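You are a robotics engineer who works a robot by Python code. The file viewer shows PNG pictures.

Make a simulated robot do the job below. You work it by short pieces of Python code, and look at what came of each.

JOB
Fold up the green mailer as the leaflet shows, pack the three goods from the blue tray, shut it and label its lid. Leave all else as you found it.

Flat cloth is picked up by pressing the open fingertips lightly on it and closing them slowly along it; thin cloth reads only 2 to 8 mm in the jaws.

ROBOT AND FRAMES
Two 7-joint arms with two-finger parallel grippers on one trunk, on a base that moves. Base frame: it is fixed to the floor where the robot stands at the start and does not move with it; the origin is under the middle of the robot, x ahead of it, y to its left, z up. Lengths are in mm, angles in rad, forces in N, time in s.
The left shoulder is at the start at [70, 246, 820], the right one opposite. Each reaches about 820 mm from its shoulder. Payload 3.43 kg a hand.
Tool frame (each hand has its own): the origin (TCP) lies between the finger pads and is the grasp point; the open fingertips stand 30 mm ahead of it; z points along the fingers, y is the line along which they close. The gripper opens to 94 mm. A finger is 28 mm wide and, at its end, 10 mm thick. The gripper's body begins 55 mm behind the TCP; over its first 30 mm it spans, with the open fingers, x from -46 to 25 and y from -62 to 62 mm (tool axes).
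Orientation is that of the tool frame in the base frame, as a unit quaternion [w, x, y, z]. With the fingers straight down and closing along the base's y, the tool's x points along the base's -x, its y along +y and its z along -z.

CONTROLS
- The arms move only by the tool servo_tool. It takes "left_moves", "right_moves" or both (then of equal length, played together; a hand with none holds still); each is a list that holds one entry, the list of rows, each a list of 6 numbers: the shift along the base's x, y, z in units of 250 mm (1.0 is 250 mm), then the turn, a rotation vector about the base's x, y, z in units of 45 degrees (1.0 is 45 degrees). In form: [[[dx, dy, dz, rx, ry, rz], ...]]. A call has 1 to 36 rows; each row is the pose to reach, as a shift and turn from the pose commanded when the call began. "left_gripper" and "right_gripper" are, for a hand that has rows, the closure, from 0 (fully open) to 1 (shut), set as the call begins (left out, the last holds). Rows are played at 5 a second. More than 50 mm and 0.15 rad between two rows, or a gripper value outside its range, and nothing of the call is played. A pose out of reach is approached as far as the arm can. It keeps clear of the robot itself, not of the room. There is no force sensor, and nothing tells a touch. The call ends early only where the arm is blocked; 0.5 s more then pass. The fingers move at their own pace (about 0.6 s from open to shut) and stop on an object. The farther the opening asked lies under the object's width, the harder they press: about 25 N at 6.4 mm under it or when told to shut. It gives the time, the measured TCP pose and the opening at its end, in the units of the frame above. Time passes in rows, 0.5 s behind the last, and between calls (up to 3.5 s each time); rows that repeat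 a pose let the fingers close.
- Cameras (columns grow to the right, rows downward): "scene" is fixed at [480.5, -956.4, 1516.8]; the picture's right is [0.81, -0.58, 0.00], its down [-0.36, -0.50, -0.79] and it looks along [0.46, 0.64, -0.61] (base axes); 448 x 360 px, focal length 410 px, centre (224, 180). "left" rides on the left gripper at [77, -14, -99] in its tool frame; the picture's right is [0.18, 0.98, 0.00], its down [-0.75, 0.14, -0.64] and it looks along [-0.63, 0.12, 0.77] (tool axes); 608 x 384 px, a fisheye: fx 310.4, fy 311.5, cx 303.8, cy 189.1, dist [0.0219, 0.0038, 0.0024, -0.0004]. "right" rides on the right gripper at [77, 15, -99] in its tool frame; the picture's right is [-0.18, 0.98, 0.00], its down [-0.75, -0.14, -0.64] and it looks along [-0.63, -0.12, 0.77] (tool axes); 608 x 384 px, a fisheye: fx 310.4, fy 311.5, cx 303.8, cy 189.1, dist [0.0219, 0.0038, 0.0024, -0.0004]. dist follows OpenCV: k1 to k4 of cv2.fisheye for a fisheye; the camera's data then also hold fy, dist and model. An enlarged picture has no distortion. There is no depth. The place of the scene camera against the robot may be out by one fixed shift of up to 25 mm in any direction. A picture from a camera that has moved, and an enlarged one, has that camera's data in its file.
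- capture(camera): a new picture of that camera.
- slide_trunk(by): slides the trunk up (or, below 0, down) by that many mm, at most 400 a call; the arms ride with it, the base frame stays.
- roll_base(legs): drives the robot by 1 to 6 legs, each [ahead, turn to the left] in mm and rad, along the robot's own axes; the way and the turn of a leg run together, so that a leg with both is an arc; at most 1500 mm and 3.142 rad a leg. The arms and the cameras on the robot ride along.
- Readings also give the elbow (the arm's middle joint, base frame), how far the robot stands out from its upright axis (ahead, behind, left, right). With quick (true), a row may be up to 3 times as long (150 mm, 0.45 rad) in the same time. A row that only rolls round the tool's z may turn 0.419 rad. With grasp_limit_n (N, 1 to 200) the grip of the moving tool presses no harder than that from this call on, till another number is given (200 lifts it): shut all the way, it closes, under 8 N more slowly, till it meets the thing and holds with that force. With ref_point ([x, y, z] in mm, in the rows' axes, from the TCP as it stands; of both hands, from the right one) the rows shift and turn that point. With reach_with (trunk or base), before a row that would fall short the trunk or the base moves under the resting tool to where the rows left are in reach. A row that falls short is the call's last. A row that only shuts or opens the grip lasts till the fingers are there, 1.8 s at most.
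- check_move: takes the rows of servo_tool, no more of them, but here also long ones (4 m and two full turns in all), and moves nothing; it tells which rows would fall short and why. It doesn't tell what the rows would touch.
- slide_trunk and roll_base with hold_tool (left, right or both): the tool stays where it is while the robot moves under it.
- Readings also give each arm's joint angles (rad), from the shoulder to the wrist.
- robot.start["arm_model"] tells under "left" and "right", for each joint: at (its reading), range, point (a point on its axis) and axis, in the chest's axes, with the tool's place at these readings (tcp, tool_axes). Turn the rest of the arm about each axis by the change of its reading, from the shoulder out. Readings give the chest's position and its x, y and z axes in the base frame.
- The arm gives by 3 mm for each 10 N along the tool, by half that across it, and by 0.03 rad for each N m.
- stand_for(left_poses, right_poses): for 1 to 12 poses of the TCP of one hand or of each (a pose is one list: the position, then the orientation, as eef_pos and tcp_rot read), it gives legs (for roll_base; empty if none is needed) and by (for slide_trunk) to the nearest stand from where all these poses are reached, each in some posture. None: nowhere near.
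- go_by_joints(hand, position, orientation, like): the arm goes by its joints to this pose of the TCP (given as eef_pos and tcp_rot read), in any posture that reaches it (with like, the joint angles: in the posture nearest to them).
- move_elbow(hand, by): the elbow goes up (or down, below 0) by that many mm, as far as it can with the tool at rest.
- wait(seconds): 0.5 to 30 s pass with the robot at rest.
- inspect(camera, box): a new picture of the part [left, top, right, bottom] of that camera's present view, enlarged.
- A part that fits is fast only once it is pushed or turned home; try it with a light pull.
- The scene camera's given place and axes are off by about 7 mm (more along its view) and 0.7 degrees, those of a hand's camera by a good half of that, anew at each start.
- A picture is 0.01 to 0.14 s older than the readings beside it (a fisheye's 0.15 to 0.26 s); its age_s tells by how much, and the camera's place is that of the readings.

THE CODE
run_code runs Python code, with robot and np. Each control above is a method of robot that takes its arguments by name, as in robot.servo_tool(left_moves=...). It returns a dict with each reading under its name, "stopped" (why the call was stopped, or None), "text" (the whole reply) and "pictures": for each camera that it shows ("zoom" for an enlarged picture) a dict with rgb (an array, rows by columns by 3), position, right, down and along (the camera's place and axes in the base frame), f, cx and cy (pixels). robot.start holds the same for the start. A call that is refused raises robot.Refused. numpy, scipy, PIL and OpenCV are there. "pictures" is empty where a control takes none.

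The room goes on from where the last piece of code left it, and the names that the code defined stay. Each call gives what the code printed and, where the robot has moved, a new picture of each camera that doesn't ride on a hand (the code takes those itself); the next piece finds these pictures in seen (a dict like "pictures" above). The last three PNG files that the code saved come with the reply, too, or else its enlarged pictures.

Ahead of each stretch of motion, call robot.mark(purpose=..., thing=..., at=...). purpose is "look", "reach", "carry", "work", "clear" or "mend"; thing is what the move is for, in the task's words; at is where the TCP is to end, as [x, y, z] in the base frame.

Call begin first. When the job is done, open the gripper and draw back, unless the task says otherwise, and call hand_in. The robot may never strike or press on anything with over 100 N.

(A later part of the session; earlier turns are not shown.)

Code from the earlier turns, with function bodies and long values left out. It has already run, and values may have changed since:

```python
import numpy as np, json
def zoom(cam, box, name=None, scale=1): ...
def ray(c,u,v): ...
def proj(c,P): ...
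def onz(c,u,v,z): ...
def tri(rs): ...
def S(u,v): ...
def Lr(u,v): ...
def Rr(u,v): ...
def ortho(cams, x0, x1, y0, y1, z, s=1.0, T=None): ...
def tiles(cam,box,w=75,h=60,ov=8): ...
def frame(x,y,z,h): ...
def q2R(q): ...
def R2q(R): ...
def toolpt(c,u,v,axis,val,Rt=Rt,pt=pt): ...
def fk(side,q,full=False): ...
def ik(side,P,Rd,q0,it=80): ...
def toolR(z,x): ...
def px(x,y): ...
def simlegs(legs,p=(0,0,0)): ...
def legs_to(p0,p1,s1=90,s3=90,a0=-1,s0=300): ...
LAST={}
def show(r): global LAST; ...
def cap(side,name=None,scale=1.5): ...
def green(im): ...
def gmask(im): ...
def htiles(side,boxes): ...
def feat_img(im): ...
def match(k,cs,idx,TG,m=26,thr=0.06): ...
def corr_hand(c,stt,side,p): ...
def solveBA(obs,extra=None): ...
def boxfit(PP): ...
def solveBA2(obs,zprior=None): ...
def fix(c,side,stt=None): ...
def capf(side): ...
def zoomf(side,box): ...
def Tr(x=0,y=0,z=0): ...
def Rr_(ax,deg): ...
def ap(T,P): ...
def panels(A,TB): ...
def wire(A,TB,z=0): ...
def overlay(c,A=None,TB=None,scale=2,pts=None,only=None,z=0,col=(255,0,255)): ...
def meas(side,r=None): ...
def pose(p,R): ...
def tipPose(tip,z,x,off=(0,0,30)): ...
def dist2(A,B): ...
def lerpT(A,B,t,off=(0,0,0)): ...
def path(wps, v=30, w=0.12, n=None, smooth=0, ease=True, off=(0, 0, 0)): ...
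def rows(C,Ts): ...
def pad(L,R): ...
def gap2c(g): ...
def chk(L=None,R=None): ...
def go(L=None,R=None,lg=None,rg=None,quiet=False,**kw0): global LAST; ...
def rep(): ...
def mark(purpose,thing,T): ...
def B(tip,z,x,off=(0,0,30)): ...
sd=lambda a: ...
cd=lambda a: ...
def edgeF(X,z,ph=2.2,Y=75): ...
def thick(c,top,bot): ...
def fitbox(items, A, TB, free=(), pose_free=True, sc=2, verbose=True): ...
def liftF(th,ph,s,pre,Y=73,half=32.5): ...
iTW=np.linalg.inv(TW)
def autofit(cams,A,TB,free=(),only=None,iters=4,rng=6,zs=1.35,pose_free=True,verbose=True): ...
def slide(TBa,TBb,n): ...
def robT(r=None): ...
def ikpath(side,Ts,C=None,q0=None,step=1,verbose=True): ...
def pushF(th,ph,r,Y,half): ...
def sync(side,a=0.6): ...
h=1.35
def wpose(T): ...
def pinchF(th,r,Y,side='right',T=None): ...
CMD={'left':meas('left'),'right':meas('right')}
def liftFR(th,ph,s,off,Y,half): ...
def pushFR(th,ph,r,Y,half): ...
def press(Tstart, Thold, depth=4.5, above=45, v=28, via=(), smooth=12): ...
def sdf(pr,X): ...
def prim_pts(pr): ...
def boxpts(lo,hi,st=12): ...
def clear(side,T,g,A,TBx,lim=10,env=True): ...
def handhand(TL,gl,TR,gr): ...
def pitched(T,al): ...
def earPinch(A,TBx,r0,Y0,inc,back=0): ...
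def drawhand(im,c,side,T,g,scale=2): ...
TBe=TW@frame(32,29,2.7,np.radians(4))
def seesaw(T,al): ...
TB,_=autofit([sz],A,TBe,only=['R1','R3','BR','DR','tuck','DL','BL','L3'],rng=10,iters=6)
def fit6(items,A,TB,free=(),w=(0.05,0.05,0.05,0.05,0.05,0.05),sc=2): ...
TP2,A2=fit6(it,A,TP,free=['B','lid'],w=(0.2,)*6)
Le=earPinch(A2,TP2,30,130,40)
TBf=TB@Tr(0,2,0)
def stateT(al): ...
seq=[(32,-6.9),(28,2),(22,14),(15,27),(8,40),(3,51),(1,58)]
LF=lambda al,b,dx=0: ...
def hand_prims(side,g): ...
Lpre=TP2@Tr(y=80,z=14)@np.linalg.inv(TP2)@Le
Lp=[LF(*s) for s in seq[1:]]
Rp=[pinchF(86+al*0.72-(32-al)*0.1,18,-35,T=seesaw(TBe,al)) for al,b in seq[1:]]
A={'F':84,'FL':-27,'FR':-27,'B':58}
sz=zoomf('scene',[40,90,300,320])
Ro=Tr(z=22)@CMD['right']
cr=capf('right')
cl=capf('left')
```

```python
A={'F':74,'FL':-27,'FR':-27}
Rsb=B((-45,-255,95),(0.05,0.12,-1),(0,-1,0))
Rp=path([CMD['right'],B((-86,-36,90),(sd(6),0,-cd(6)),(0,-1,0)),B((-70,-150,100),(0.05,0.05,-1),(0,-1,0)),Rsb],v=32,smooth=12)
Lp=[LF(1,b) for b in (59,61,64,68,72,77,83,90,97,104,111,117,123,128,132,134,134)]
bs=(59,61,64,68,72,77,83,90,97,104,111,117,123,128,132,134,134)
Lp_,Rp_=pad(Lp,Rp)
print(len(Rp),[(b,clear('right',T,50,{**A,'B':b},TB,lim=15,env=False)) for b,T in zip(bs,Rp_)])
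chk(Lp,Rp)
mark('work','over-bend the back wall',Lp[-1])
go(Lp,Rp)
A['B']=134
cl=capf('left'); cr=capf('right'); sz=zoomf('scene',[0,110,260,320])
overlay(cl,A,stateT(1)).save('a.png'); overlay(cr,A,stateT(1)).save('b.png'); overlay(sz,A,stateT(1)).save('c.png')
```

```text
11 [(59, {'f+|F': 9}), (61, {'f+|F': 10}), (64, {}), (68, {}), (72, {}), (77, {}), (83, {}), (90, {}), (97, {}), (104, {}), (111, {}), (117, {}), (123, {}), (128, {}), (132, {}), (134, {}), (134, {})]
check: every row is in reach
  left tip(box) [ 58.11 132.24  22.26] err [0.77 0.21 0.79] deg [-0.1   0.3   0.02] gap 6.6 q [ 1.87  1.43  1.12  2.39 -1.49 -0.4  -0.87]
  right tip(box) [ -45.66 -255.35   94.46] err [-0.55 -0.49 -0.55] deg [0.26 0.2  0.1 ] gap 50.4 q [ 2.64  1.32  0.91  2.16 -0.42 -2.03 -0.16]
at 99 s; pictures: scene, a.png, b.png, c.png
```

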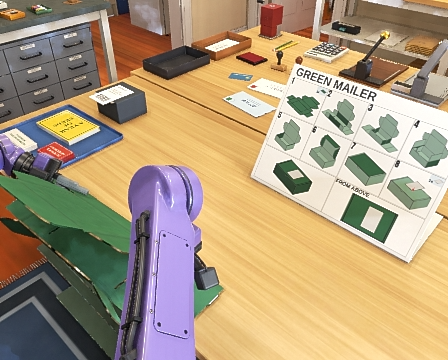

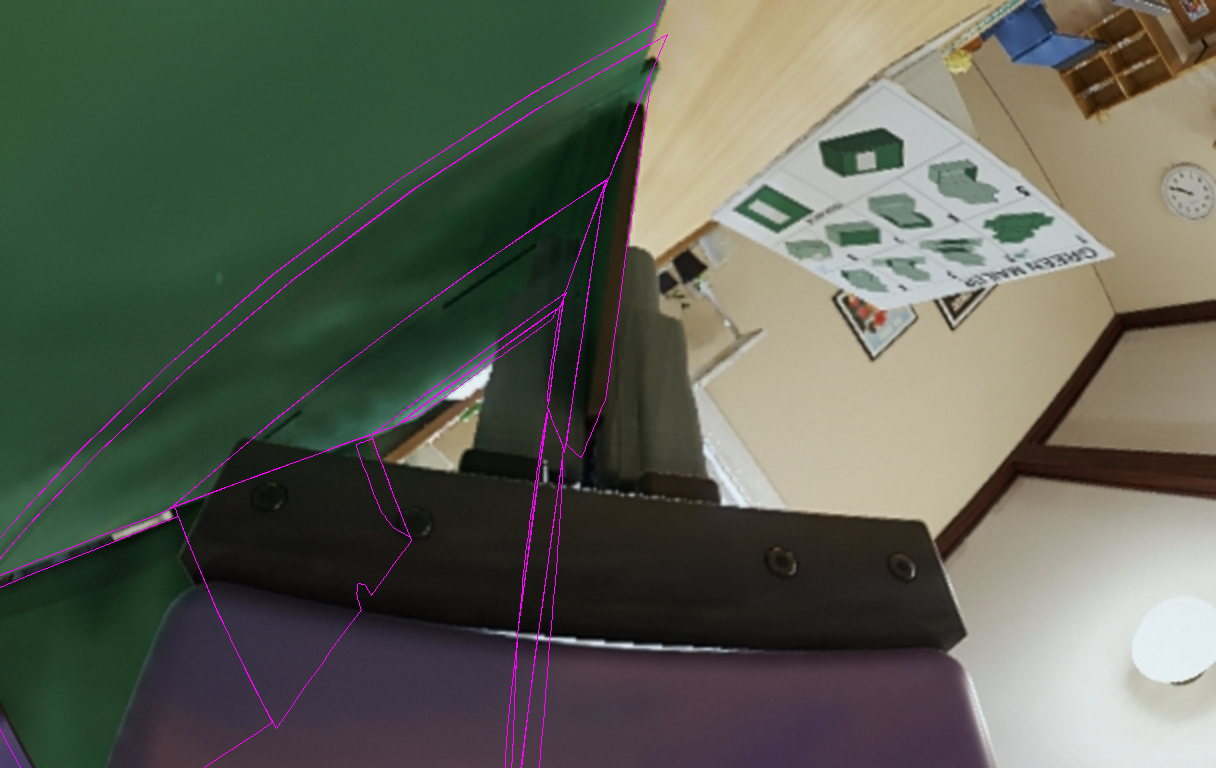

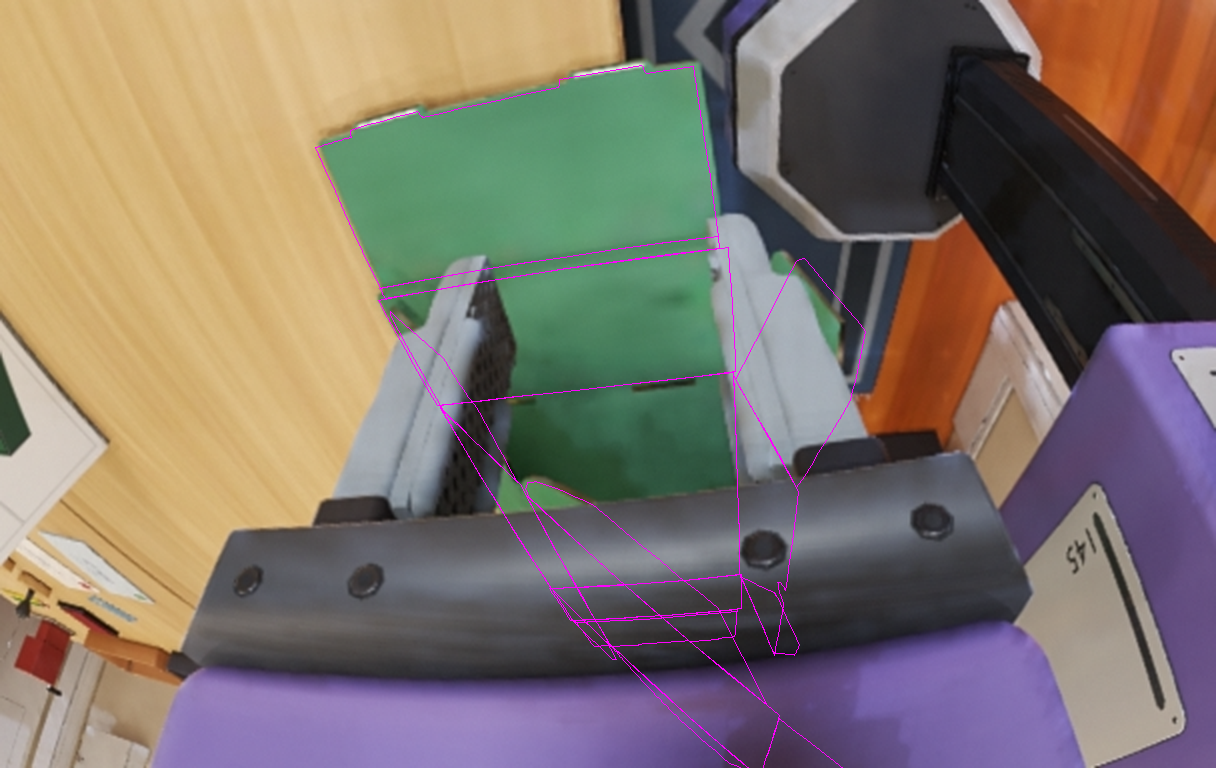

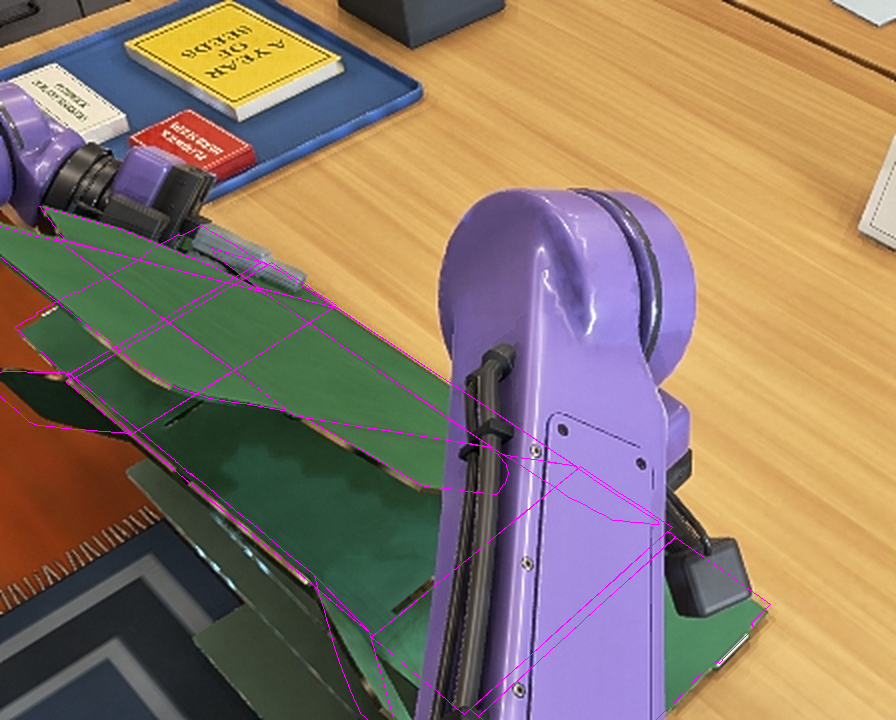

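```python
TB=TBf.copy(); iTB=np.linalg.inv(TB)
def earPose(nm,A,TBx,rho,r,yaw,el,g,corner=True,off=0):
    # hand pushing ear nm; yaw = hand's turn about the ear's hinge, el = its rise above the plane square to the hinge
    P=panels(A,TBx); E=P[nm][0]; Tw=P[nm[0]][0]; sg={'FL':-1,'FR':1,'BL':1,'BR':-1}[nm]
    u=Tw[:3,0]; Yo=sg*Tw[:3,1]; nn=Tw[:3,2]
    hdir=cd(yaw)*Yo+sd(yaw)*nn; a=cd(el)*hdir+sd(el)*u; x=-cd(el)*u+sd(el)*hdir
    R=toolR(-a,x); outer=-(cd(yaw)*nn-sd(yaw)*Yo); s=np.sign(R[:,1]@outer)
    if corner: return pose(ap(E,(rho,-sg*r,-1.35-off))-R@np.array([-14,s*g/2,30]),R)
    return pose(ap(E,(rho,-sg*r,0))-R@np.array([0,0,30]),R)
Bw=78
A={'F':74,'FL':-27,'FR':-27,'B':Bw}
print(dist2(earPose('BL',A,TB,11.8,30,0,40,0,corner=False),earPinch(A,TB,30,130,40)))
ret=[earPinch({'B':b},seesaw(TB,al),30,130,40) for al,b in [(1,130),(1,123),(.8,115),(.6,107),(.4,99),(.2,92),(0,86),(0,81),(0,Bw)]]
Rh=B((8,-62,0),(0,0,-1),(0,-1,0))
Rp=[CMD['right']]*3+press(CMD['right'],Rh,depth=5.5,above=60,v=30,via=[B((-5,-190,100),(0,0.06,-1),(0,-1,0))])
ret_,Rp_=pad(ret,Rp)
print([clear('right',T,50,{**A,'B':b},TB,lim=12,env=False) for T,b in zip(Rp,[130,123,115,107,99,92,86,81]+[78]*20)])
yawP=[earPose('BL',{**A,'BL':e},TB,11.8,30,e,40,0,corner=False) for e in (4,11,19,27,35,42)]
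g=44
seqE=[(44,18,40,44,43),(50,32,38,47,47),(58,44,35,51,51),(69,52,33,55,55),(81,55,32,58,58),(93,55,32,60,60),(105,55,32,62,61),(117,55,32,63,62),(128,55,32,64,62),(137,55,32,64,62),(141,55,32,64,62)]
pushP=[earPose('BL',{**A,'BL':e},TB,rho,r,yw,el,g) for e,rho,r,yw,el in seqE]
for e,T in zip((4,11,19,27,35,42),yawP): print(e,{k:v for k,v in clear('left',T,3,{**A,'BL':e},TB).items() if k[-2:]!='BL'},handhand(T,3,Rh,50))
for s_,T in zip(seqE,pushP): print(s_[0],clear('left',T,g,{**A,'BL':s_[0]},TB),handhand(T,g,Rh,50))
chk(ret_[::2]+yawP+pushP,Rp_[::2]+[Rp[-1]]*17)
```

```text
(np.float64(1.4210854715202004e-14), np.float64(1.699642149005629e-16))
[{}, {}, {}, {}, {}, {}, {}, {}, {}, {}, {}, {}, {}, {'f+|base': 5, 'f+|table': 8, 'f-|base': 5, 'f-|table': 8}, {'f+|base': 1, 'f+|table': 4, 'f-|base': 1, 'f-|table': 4}, {'f+|base': -2, 'f+|table': 0, 'f-|base': -2, 'f-|table': 0}, {'f+|base': -5, 'f+|table': -3, 'f-|base': -4, 'f-|table': -3}]
4 {'f+|B': 2, 'f-|B': 2, 'blk|DL': 3} 151
11 {'f+|B': 2, 'f-|B': 2, 'blk|DL': 4} 149
19 {'f+|B': 2, 'f-|B': 2, 'blk|DL': 5} 148
27 {'f+|B': 2, 'f-|B': 2, 'blk|DL': 7} 146
35 {'f+|B': 2, 'f-|B': 2} 145
42 {'f+|B': 2, 'f-|B': 2} 144
44 {'f+|BL': 0} 117
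50 {'f+|BL': 0} 122
58 {'f+|BL': 1} 123
69 {'f+|BL': 1} 116
81 {'f+|BL': 1} 100
93 {'f+|BL': 1} 85
105 {'f+|BL': 1} 71
117 {'f+|BL': 1} 58
128 {'f+|BL': 1} 48
137 {'f+|BL': 1} 42
141 {'f+|BL': 1} 39
check: every row is in reach
at 99 s; pictures: scene
```

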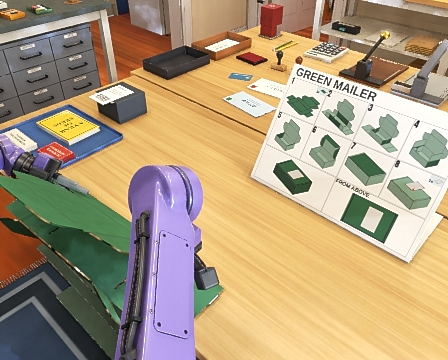

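```python
mark('work','stand the back wall up; hold the base',ret[-1])
go(ret,Rp)
cl=capf('left'); cr=capf('right'); sz=zoomf('scene',[0,60,280,320])
overlay(cl,A,TB).save('a.png'); overlay(cr,A,TB).save('b.png'); overlay(sz,A,TB).save('c.png')
```

```text
left tip(box) [ 83.93 130.37  26.81] err [-1.14  0.29 -1.06] deg [ 0.3  -0.14  0.21] gap 6.5 q [ 1.84  1.03  1.26  1.78 -0.29 -1.22 -0.63]
  right tip(box) [  7.88 -62.29  -0.3 ] err [-0.21 -0.27  5.2 ] deg [-0.02 -0.16 -0.11] gap 50.2 q [ 2.26  0.52  1.02  1.96 -0.64 -1.46 -0.03]
at 103 s; pictures: scene, a.png, b.png, c.png
```

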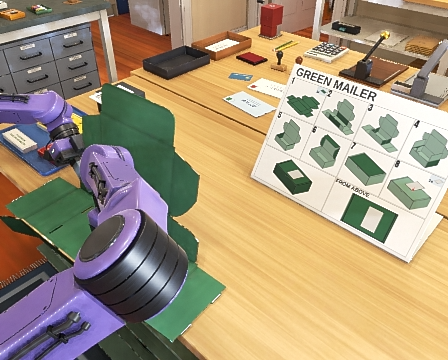

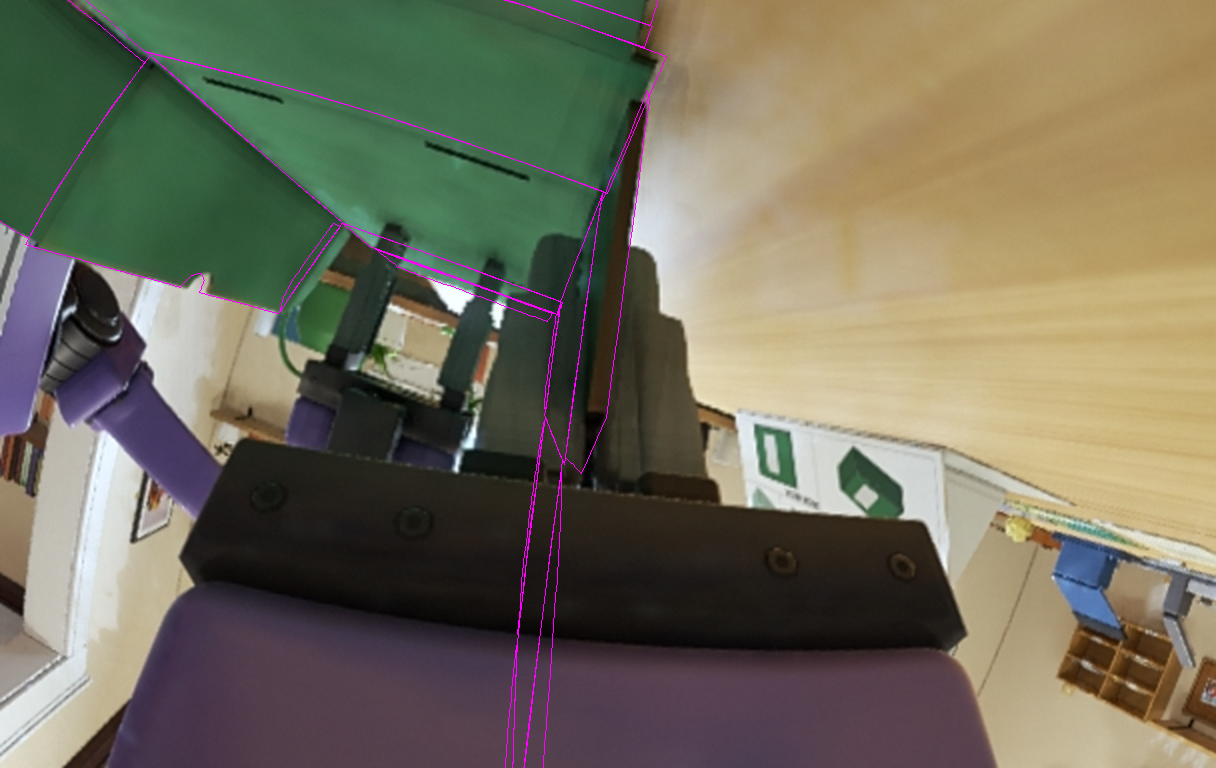

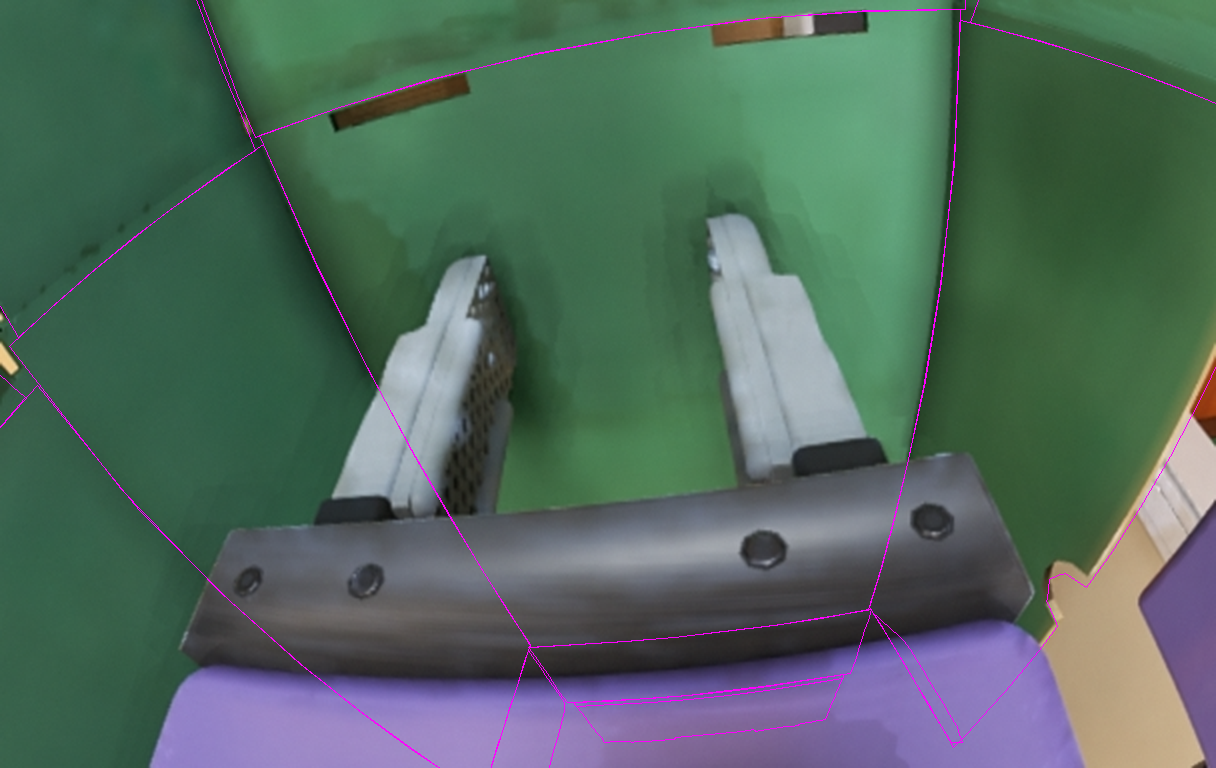

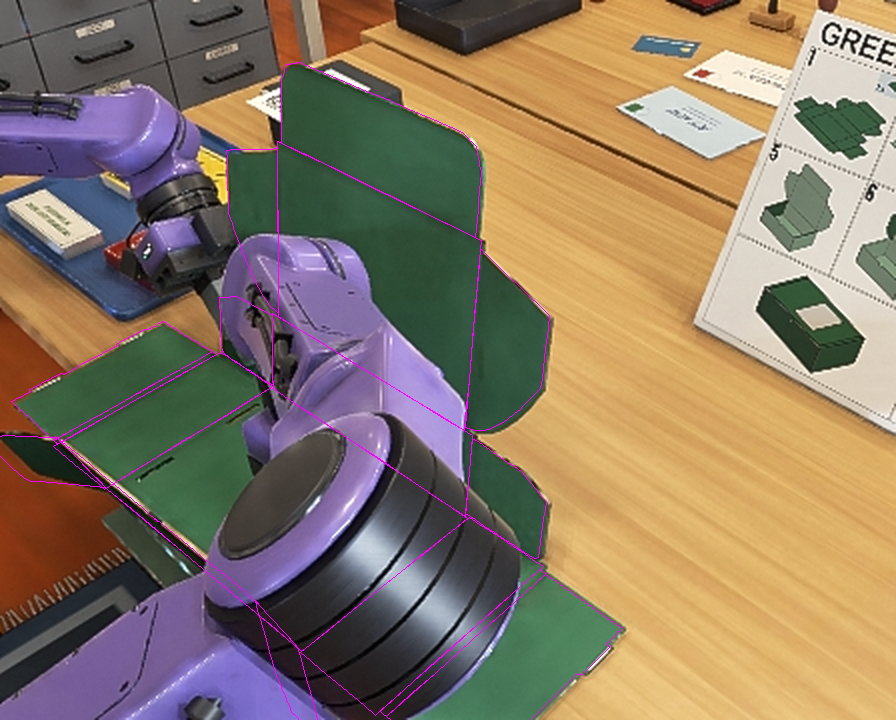

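```python
mark('work','fold the back-left ear in',pushP[-1])
go(yawP,quiet=True)
go(pushP+[pushP[-1]],lg=44)
cl=capf('left'); overlay(cl,{**A,'BL':141},TB).save('a.png')
cr=capf('right'); overlay(cr,{**A,'BL':141},TB).save('b.png')
```

```text
left tip(box) [28.6  63.   35.77] err [-0.32  0.99  0.51] deg [ 0.11 -0.23  0.02] gap 43.6 q [ 2.43  0.55  0.98  2.09 -0.84 -1.11  1.24]
  right tip(box) [  6.54 -62.5   -0.8 ] err [-1.5  -0.45  4.7 ] deg [-0.09 -0.07 -0.02] gap 49.6 q [ 2.26  0.52  1.02  1.96 -0.63 -1.46 -0.03]
at 108 s; pictures: scene, a.png, b.png
```

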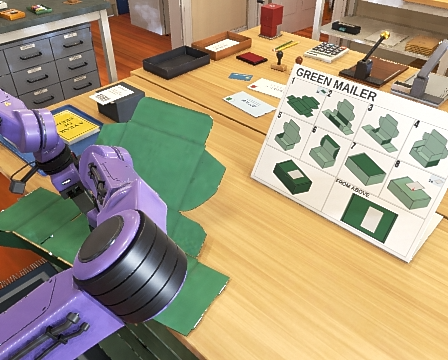

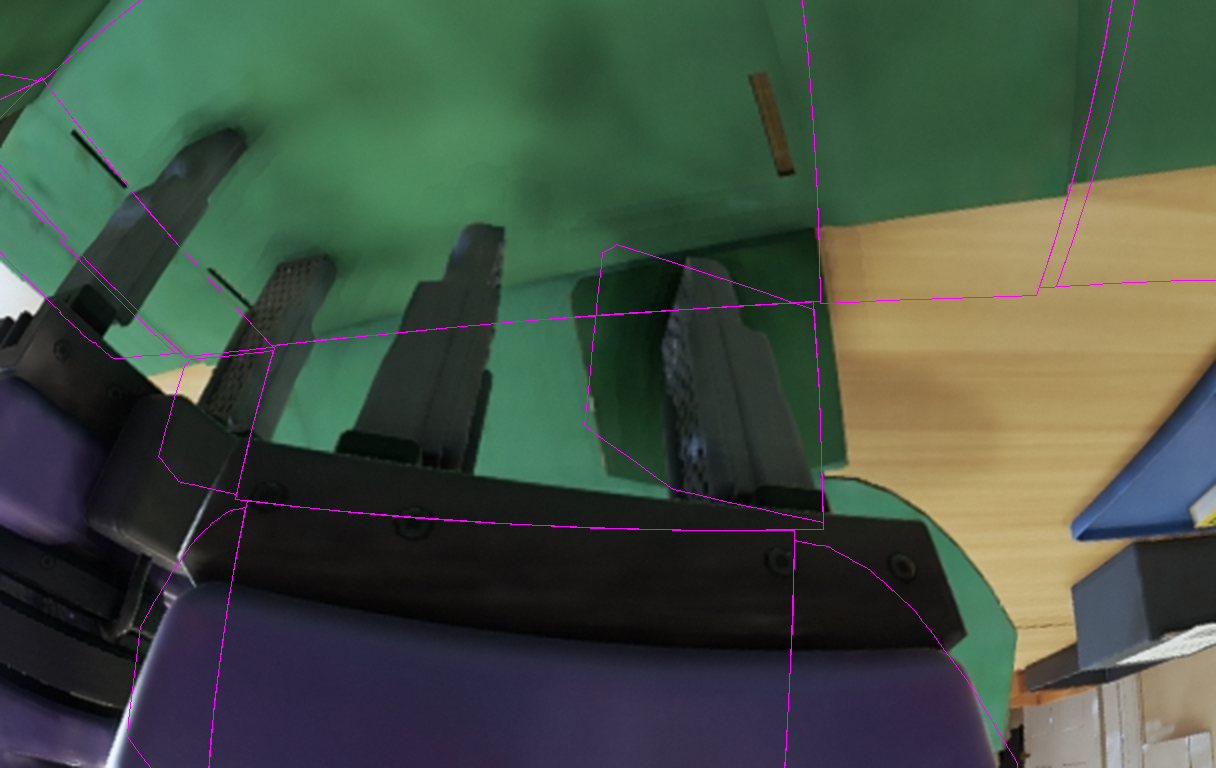

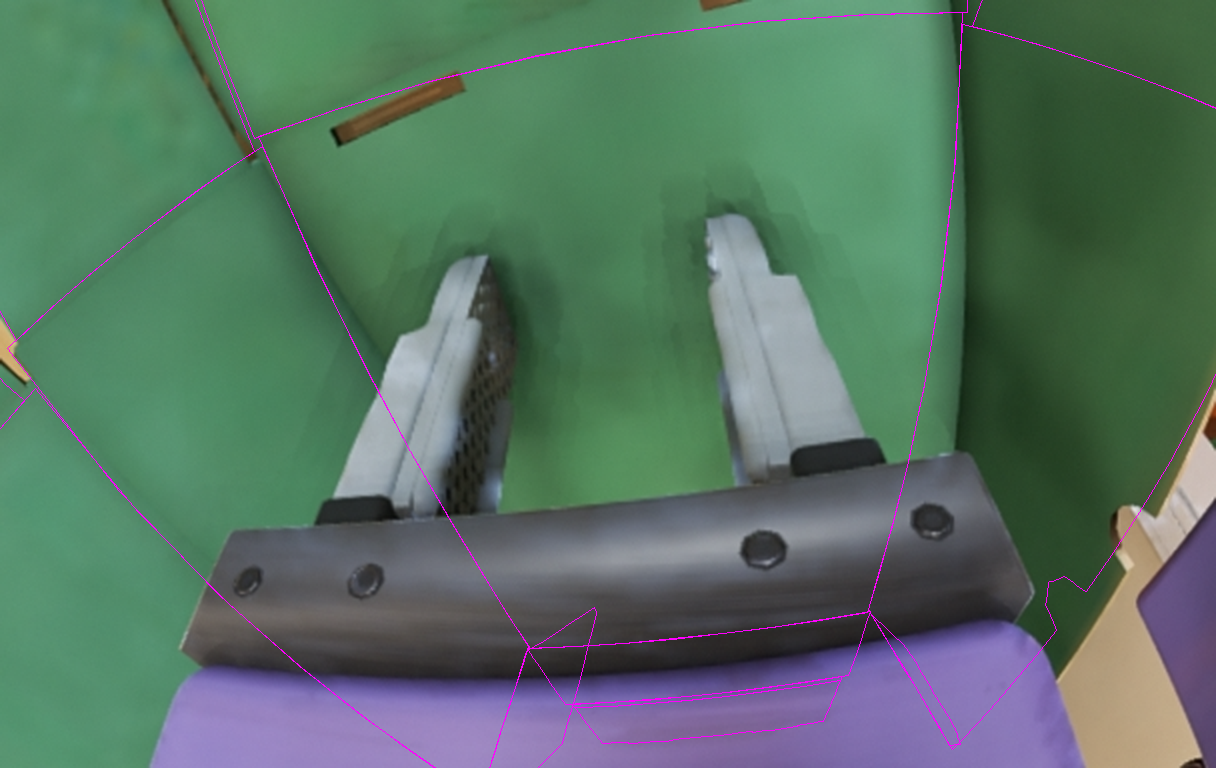

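```python
sz=zoomf('scene',[90,80,290,340]); 
it=[(cl,(766,72),'base',(24.8,117.6,h)),(cl,(795,173),'base',(57.2,117.6,h)),(cr,(458,72),'base',(24.8,-117.6,h)),(cr,(330,128),'base',(57.2,-117.6,h)),(cr,(704,11),'base',(-24.8,-113,h)),(cl,(74,131),'base',(-57.2,-115,h)),
(cl,(846,465),'B',(74.7,118.2,0)),(cl,(607,474),'BL',(74.7,-57.5,-h)),(cl,(571,293),'BL',(74.7,-7,-h))]
T_,A_=fitbox(it,{**A,'B':55,'BL':140},TB,free=['B','BL']); print(wpose(T_))
overlay(cl,A_,T_).save('a.png'); overlay(sz,A_,T_).save('b.png')
```

```text
shift [-14.57  -8.83] turn deg 8.256243328598627 {'B': np.float64(42.8), 'BL': np.float64(153.1)} res [1.22 1.1  0.83 0.63 0.22 3.92 1.9  0.7  1.98]
(array([17.8, 18.3,  2.7]), 12.18)
at 108 s; pictures: a.png, b.png
```

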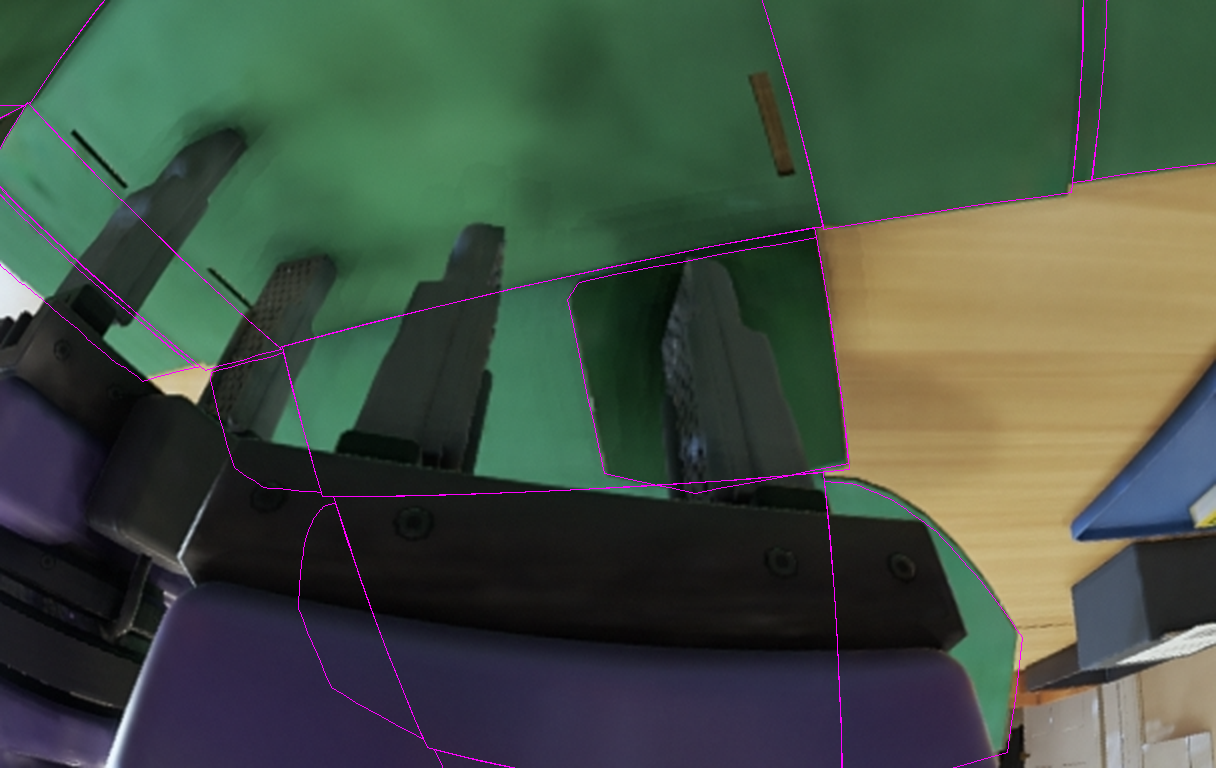

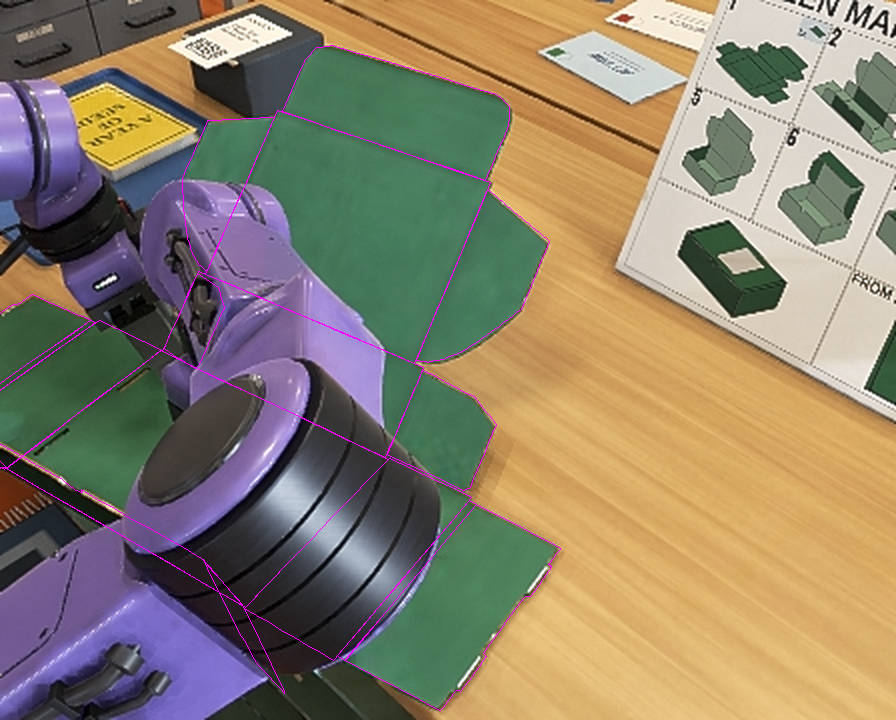

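```python
TB=T_; iTB=np.linalg.inv(TB); A=A_
back=[earPose('BL',{**A,'B':b,'BL':e},TB,56,r,yw,el,44) for b,e,r,yw,el in [(52,130,34,52,40),(60,105,36,50,46),(64,80,38,48,52),(66,58,42,44,56)]]
print([dist2(CMD['left'],back[0])])
Lp=path([CMD['left']]+back,v=18,w=0.1,smooth=8)
print(len(Lp),[handhand(T,44,CMD['right'],50) for T in Lp]); print([ap(iTB@T,(-14,22,30)).round() for T in Lp])
print([np.round(ap(iTB[:3,:3]@np.eye(3) is None or iTB@T,(0,0,-100))-ap(iTB@T,(0,0,0))) for T in (CMD['left'],back[0],back[-1])] if False else [(iTB@T)[:3,2] for T in (CMD['left'],back[0],back[-1])])
```

```text
[(np.float64(25.23846513756461), np.float64(0.30115127716887774))]
9 [46, 53, 53, 57, 68, 82, 96, 109, 120]
[array([74., 77., 40.]), array([72., 79., 44.]), array([69., 81., 48.]), array([63., 87., 53.]), array([ 54., 100.,  56.]), array([ 48., 114.,  57.]), array([ 47., 128.,  57.]), array([ 50., 139.,  56.]), array([ 53., 149.,  56.])]
[array([ 0.2 , -0.24, -0.95]), array([ 0.08, -0.47, -0.88]), array([ 0.02, -0.4 , -0.92])]
at 108 s; pictures: none, as the robot has not moved
```

```python
Rc=CMD['left'][:3,:3]; cpt=np.array([-14,22,30])
sts=[(52,130,34),(60,105,36),(64,80,38),(66,55,42)]
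back=[pose(ap(panels({**A,'B':b,'BL':e},TB)['BL'][0],(56,-r,-1.35))-Rc@cpt,Rc) for b,e,r in sts]
for (b,e,r),T in zip(sts,back): print(clear('left',T,44,{**A,'B':b+6,'BL':e},TB))
Lp=path([CMD['left']]+back,v=16,smooth=6)
mark('clear','back-left ear',Lp[-1])
go(Lp)
cl=capf('left'); cr=capf('right'); sz=zoomf('scene',[40,70,290,330])
A.update(B=62,BL=90)
overlay(cl,A,TB).save('a.png'); overlay(sz,A,TB).save('b.png')
```

```text
{'f+|BL': 0}
{'f+|BL': 1}
{'f+|BL': 2}
{'f+|BL': 1}
  left tip(box) [ 30.95 141.55  51.5 ] err [-0.28  1.26 -1.79] deg [-0.07 -0.29  0.01] gap 43.6 q [ 2.59  0.84  0.9   2.3  -0.81 -1.23  1.19]
  right tip(box) [ 13.28 -56.18  -0.8 ] err [-1.45 -0.27  4.7 ] deg [-0.1  -0.06 -0.02] gap 49.7 q [ 2.26  0.52  1.02  1.96 -0.63 -1.46 -0.03]
at 110 s; pictures: scene, a.png, b.png
```

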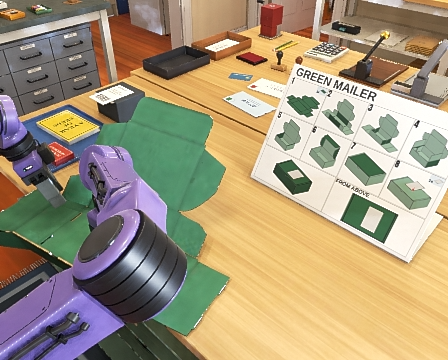

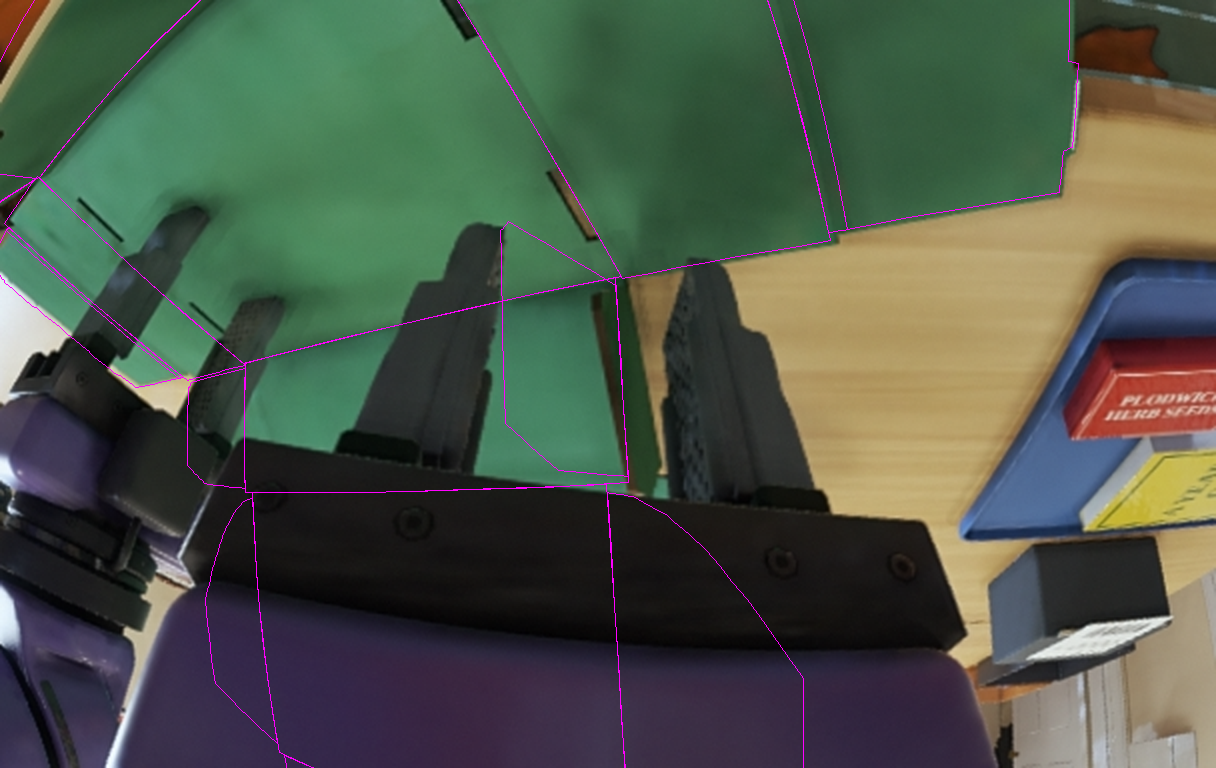

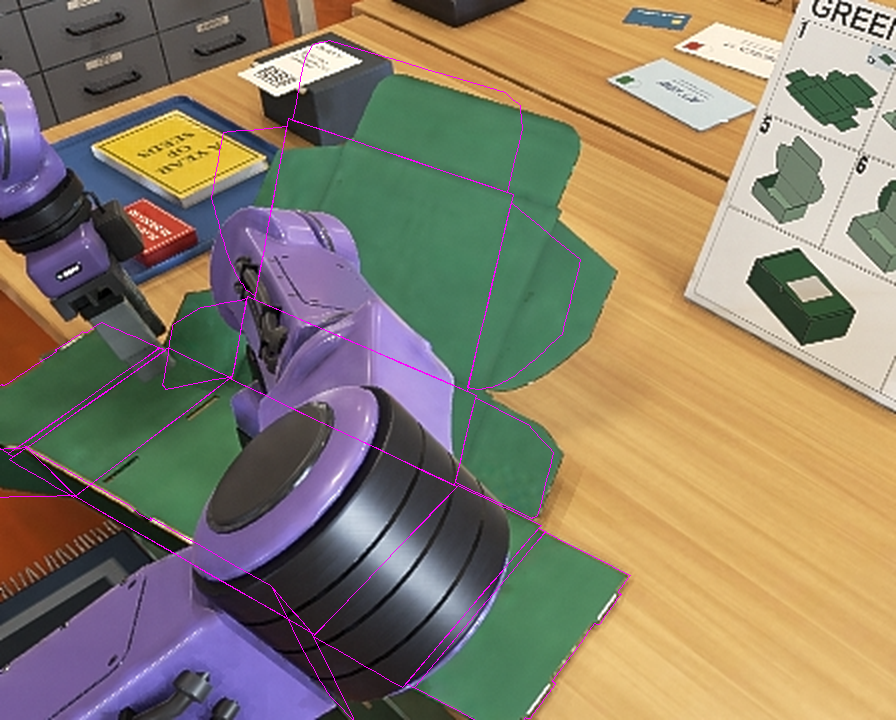

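```python
it=[(cl,(549,172),'base',(24.8,113,h)),(cl,(597,237),'base',(57.2,117.6,h)),(cl,(597,294),'BL',(74.7,-7,0)),(cl,(624,452),'BL',(74.7,-57.5,0)),(sz,(617,272),'DR',(66.2,127,h)),(sz,(629,575),'R3',(73.3,73.6,h)),(cr,(458,72),'base',(24.8,-117.6,h)),(cr,(330,128),'base',(57.2,-117.6,h))]
TB,A=fitbox(it,{**A,'B':45,'BL':70,'FL':-20,'FR':-20},TB,free=['B','BL']); iTB=np.linalg.inv(TB); print(wpose(TB))
def earTop(nm,A,TBx,rho,r,cam=-1,lean=0):
    E=panels(A,TBx)[nm][0]; sg={'FL':-1,'FR':1,'BL':1,'BR':-1}[nm]
    return E@tipPose((rho,-sg*r,0),(-sd(lean),sg*cd(lean),0),(cam,0,0))
for back in (0,90):
  for cam in (-1,1):
    Ts_=[earTop('FL',{'F':f,'FL':e},TB,58,36,cam) for f,e in [(76,-20),(82,20),(84,60),(84,100),(84,130),(84,155)]]
    pre=Tr(z=60)@Ts_[0]
    P_=path([CMD['left'],pre],n=8)+Ts_
    print('back',back,'cam',cam); q,o=ikpath('left',P_,robT()@Tr(-back),verbose=False); print(o[7:,[0,2]].T,q,[handhand(T,10,CMD['right'],50) for T in Ts_])
```

```text
shift [0.02 0.62] turn deg -0.557213214234635 {'B': np.float64(46.9), 'BL': np.float64(72.6)} res [4.2  2.76 0.63 8.98 7.01 1.5  1.85 1.46]
(array([17.7, 18.9,  2.7]), 11.62)
back 0 cam -1
[[77.72 71.05  2.98  0.    0.    0.    0.  ]
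 [ 0.    0.    0.    0.15  0.26  0.31  0.31]] [ 2.19  0.47  1.43  2.21 -0.64 -1.69  1.24] [114, 103, 103, 63, 47, 47]
back 0 cam 1
[[16.92 58.65  3.22  0.    0.    0.    0.  ]
 [ 0.    0.    0.    0.15  0.26  0.31  0.31]] [ 2.03  0.48  1.55  2.21 -0.66 -1.84 -1.79] [171, 141, 103, 63, 19, -8]
back 90 cam -1
[[105.5   89.29   0.     0.     0.     0.     0.  ]
 [  0.     0.     0.     0.35   0.55   0.59   0.57]] [ 2.17  0.43  1.31  1.94 -0.67 -1.68  0.99] [114, 103, 103, 63, 47, 47]
back 90 cam 1
[[0.   0.   0.   0.   0.   0.   0.  ]
 [0.16 0.07 0.26 0.44 0.55 0.59 0.57]] [ 1.98  0.46  1.49  1.94 -0.71 -1.87 -2.02] [171, 141, 103, 63, 19, -8]
at 110 s; pictures: none, as the robot has not moved
```

```python
TB=T_.copy(); iTB=np.linalg.inv(TB); A.update(B=44,BL=71)
def earTop(nm,A,TBx,rho,r,cam=1,lean=15,back=0):
    # lean>0: the hand leans toward the hinge
    E=panels(A,TBx)[nm][0]; sg={'FL':-1,'FR':1,'BL':1,'BR':-1}[nm]
    z=np.array([sd(lean),sg*cd(lean),0])
    return E@tipPose(np.array([rho,-sg*r,0])-back*z,z,(cam,0,0))
seqF=[(75,-20),(78,-14),(80,0),(82,18),(83,38),(84,58),(84,78),(84,98),(84,117),(84,134),(84,147),(84,155)]
Ts_=[earTop('FL',{'F':f,'FL':e},TB,58,36) for f,e in seqF]
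for (f,e),T in list(zip(seqF,Ts_))[::2]+[(seqF[-1],Ts_[-1])]: print(e,{k:v for k,v in clear('left',T,7,{**A,'F':f,'FL':e},TB).items() if k[-2:]!='FL'},handhand(T,7,CMD['right'],50))
pre=earTop('FL',A,TB,58,36,back=50)
Lp=path([CMD['left'],Tr(z=45)@CMD['left']@Tr(),pre,Ts_[0]],v=24,smooth=14)
print([clear('left',T,44,A,TB,lim=8) for T in Lp])
print([round(dist2(a,b)[1],2) for a,b in zip(Ts_,Ts_[1:])])
chk(Lp+Ts_[1:])
cl=capf('left'); overlay(cl,A,TB).save('a.png'); z=zoomf('scene',[0,190,100,270]); overlay(z,A,TB).save('b.png')
```

```text
-20 {} 122
0 {} 110
38 {} 102
78 {} 90
117 {} 63
147 {'f+|F': 2} 24
155 {'f+|F': -3} 25
[{'f+|BL': 8}, {}, {}, {}, {}, {}, {}, {'f-|FL': 5}, {}, {}, {}, {}]
[np.float64(0.12), np.float64(0.25), np.float64(0.32), np.float64(0.35), np.float64(0.35), np.float64(0.35), np.float64(0.35), np.float64(0.33), np.float64(0.3), np.float64(0.23), np.float64(0.14)]
check: left hand would fall short: row 21, 22, 23 (row 21: joint 1, 7 at its end (1 is at the shoulder); short by 4.0 mm and 1.065 rad; another posture of the arm reaches the last pose; with reach_with the robot looks for a place from which the rows are in reach)
at 110 s; pictures: scene, a.png, b.png
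```

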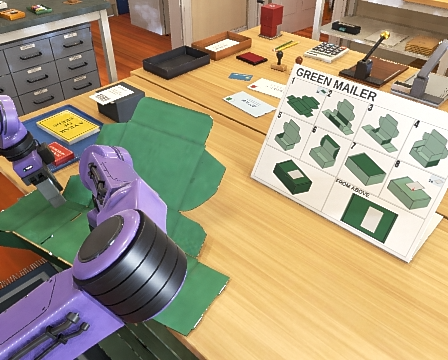

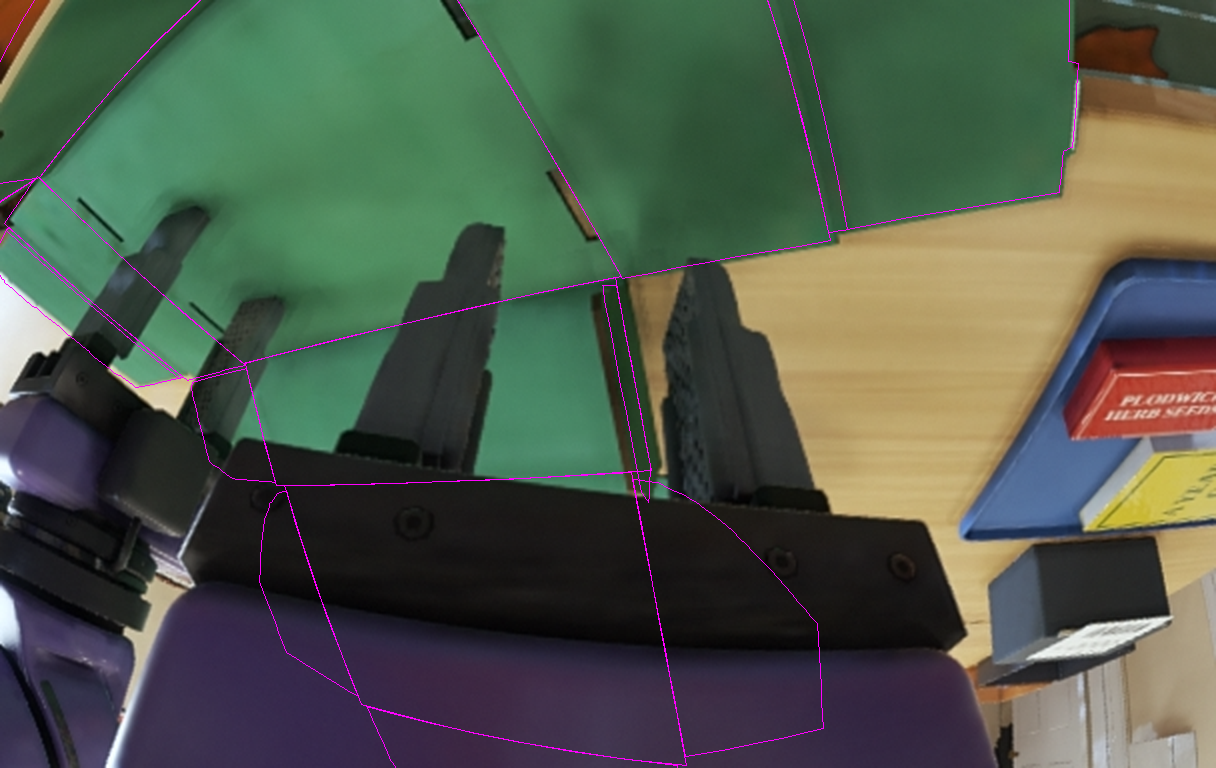

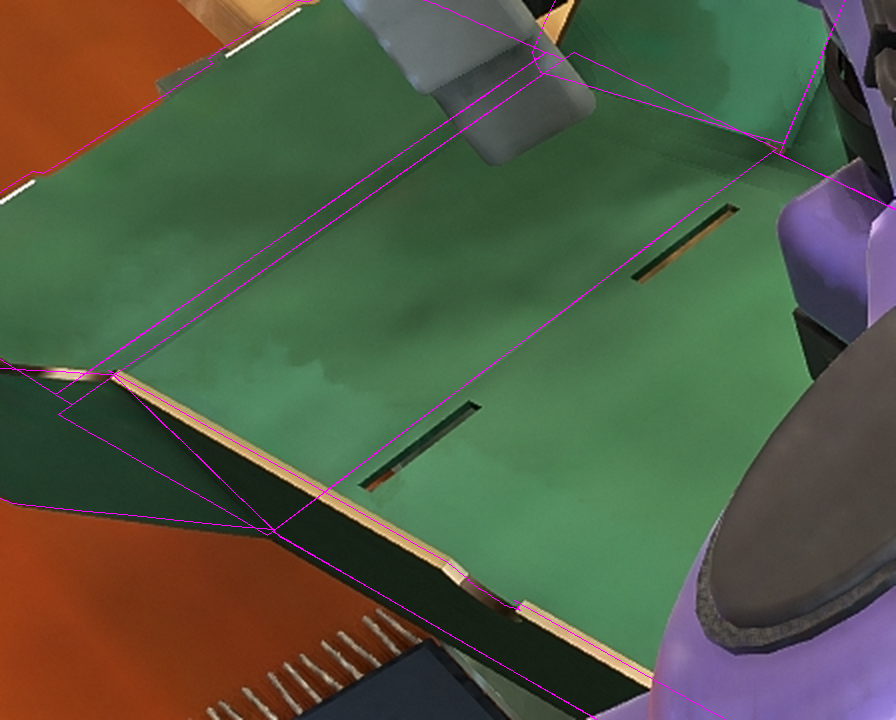

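```python
mark('reach','front-left ear of the green mailer',Ts_[0])
Lup=Tr(z=50)@CMD['left']
go(path([CMD['left'],Lup],v=25),quiet=True)
r=robot.roll_base(legs=[[-90,0]],hold_tool='both'); show(r)
CMD={'left':meas('left'),'right':meas('right')}; rep()
print('robot in W',(iTW@robT())[:3,3],LAST['chest axes'][0])
cr=capf('right'); sz=zoomf('scene',[0,130,250,345])
T2,_=autofit([sz],A,TB,only=['R1','R3','L1','L3'],rng=8,iters=5)
overlay(sz,A,T2).save('a.png'); overlay(cr,A,T2).save('b.png')
```

```text
t 113.6 stopped: None
  left [605.5, -162.7, 994.8] [0.145, 0.084, 0.984, -0.057] 43.6 [ 2.45  0.68  0.97  1.85 -0.63 -1.35  0.96]
  right [675.6, -354.9, 892.7] [0.0, 0.793, -0.609, 0.0] 50.1 [ 2.1   0.38  1.03  1.52 -0.57 -1.57 -0.24]
  left tip(box) [ 29.02 141.15 102.56] err [0. 0. 0.] deg [0. 0. 0.] gap 43.6 q [ 2.45  0.68  0.97  1.85 -0.63 -1.35  0.96]
  right tip(box) [ 11.63 -56.09  -1.  ] err [0. 0. 0.] deg [0. 0. 0.] gap 50.1 q [ 2.1   0.38  1.03  1.52 -0.57 -1.57 -0.24]
robot in W [-490.12   46.01  158.  ] [0.9806, 0.1952, 0.0184]
n 28 med res 0.75 box in W [13.3  19.58] 11.65 {}
at 114 s; pictures: scene, a.png, b.png
```

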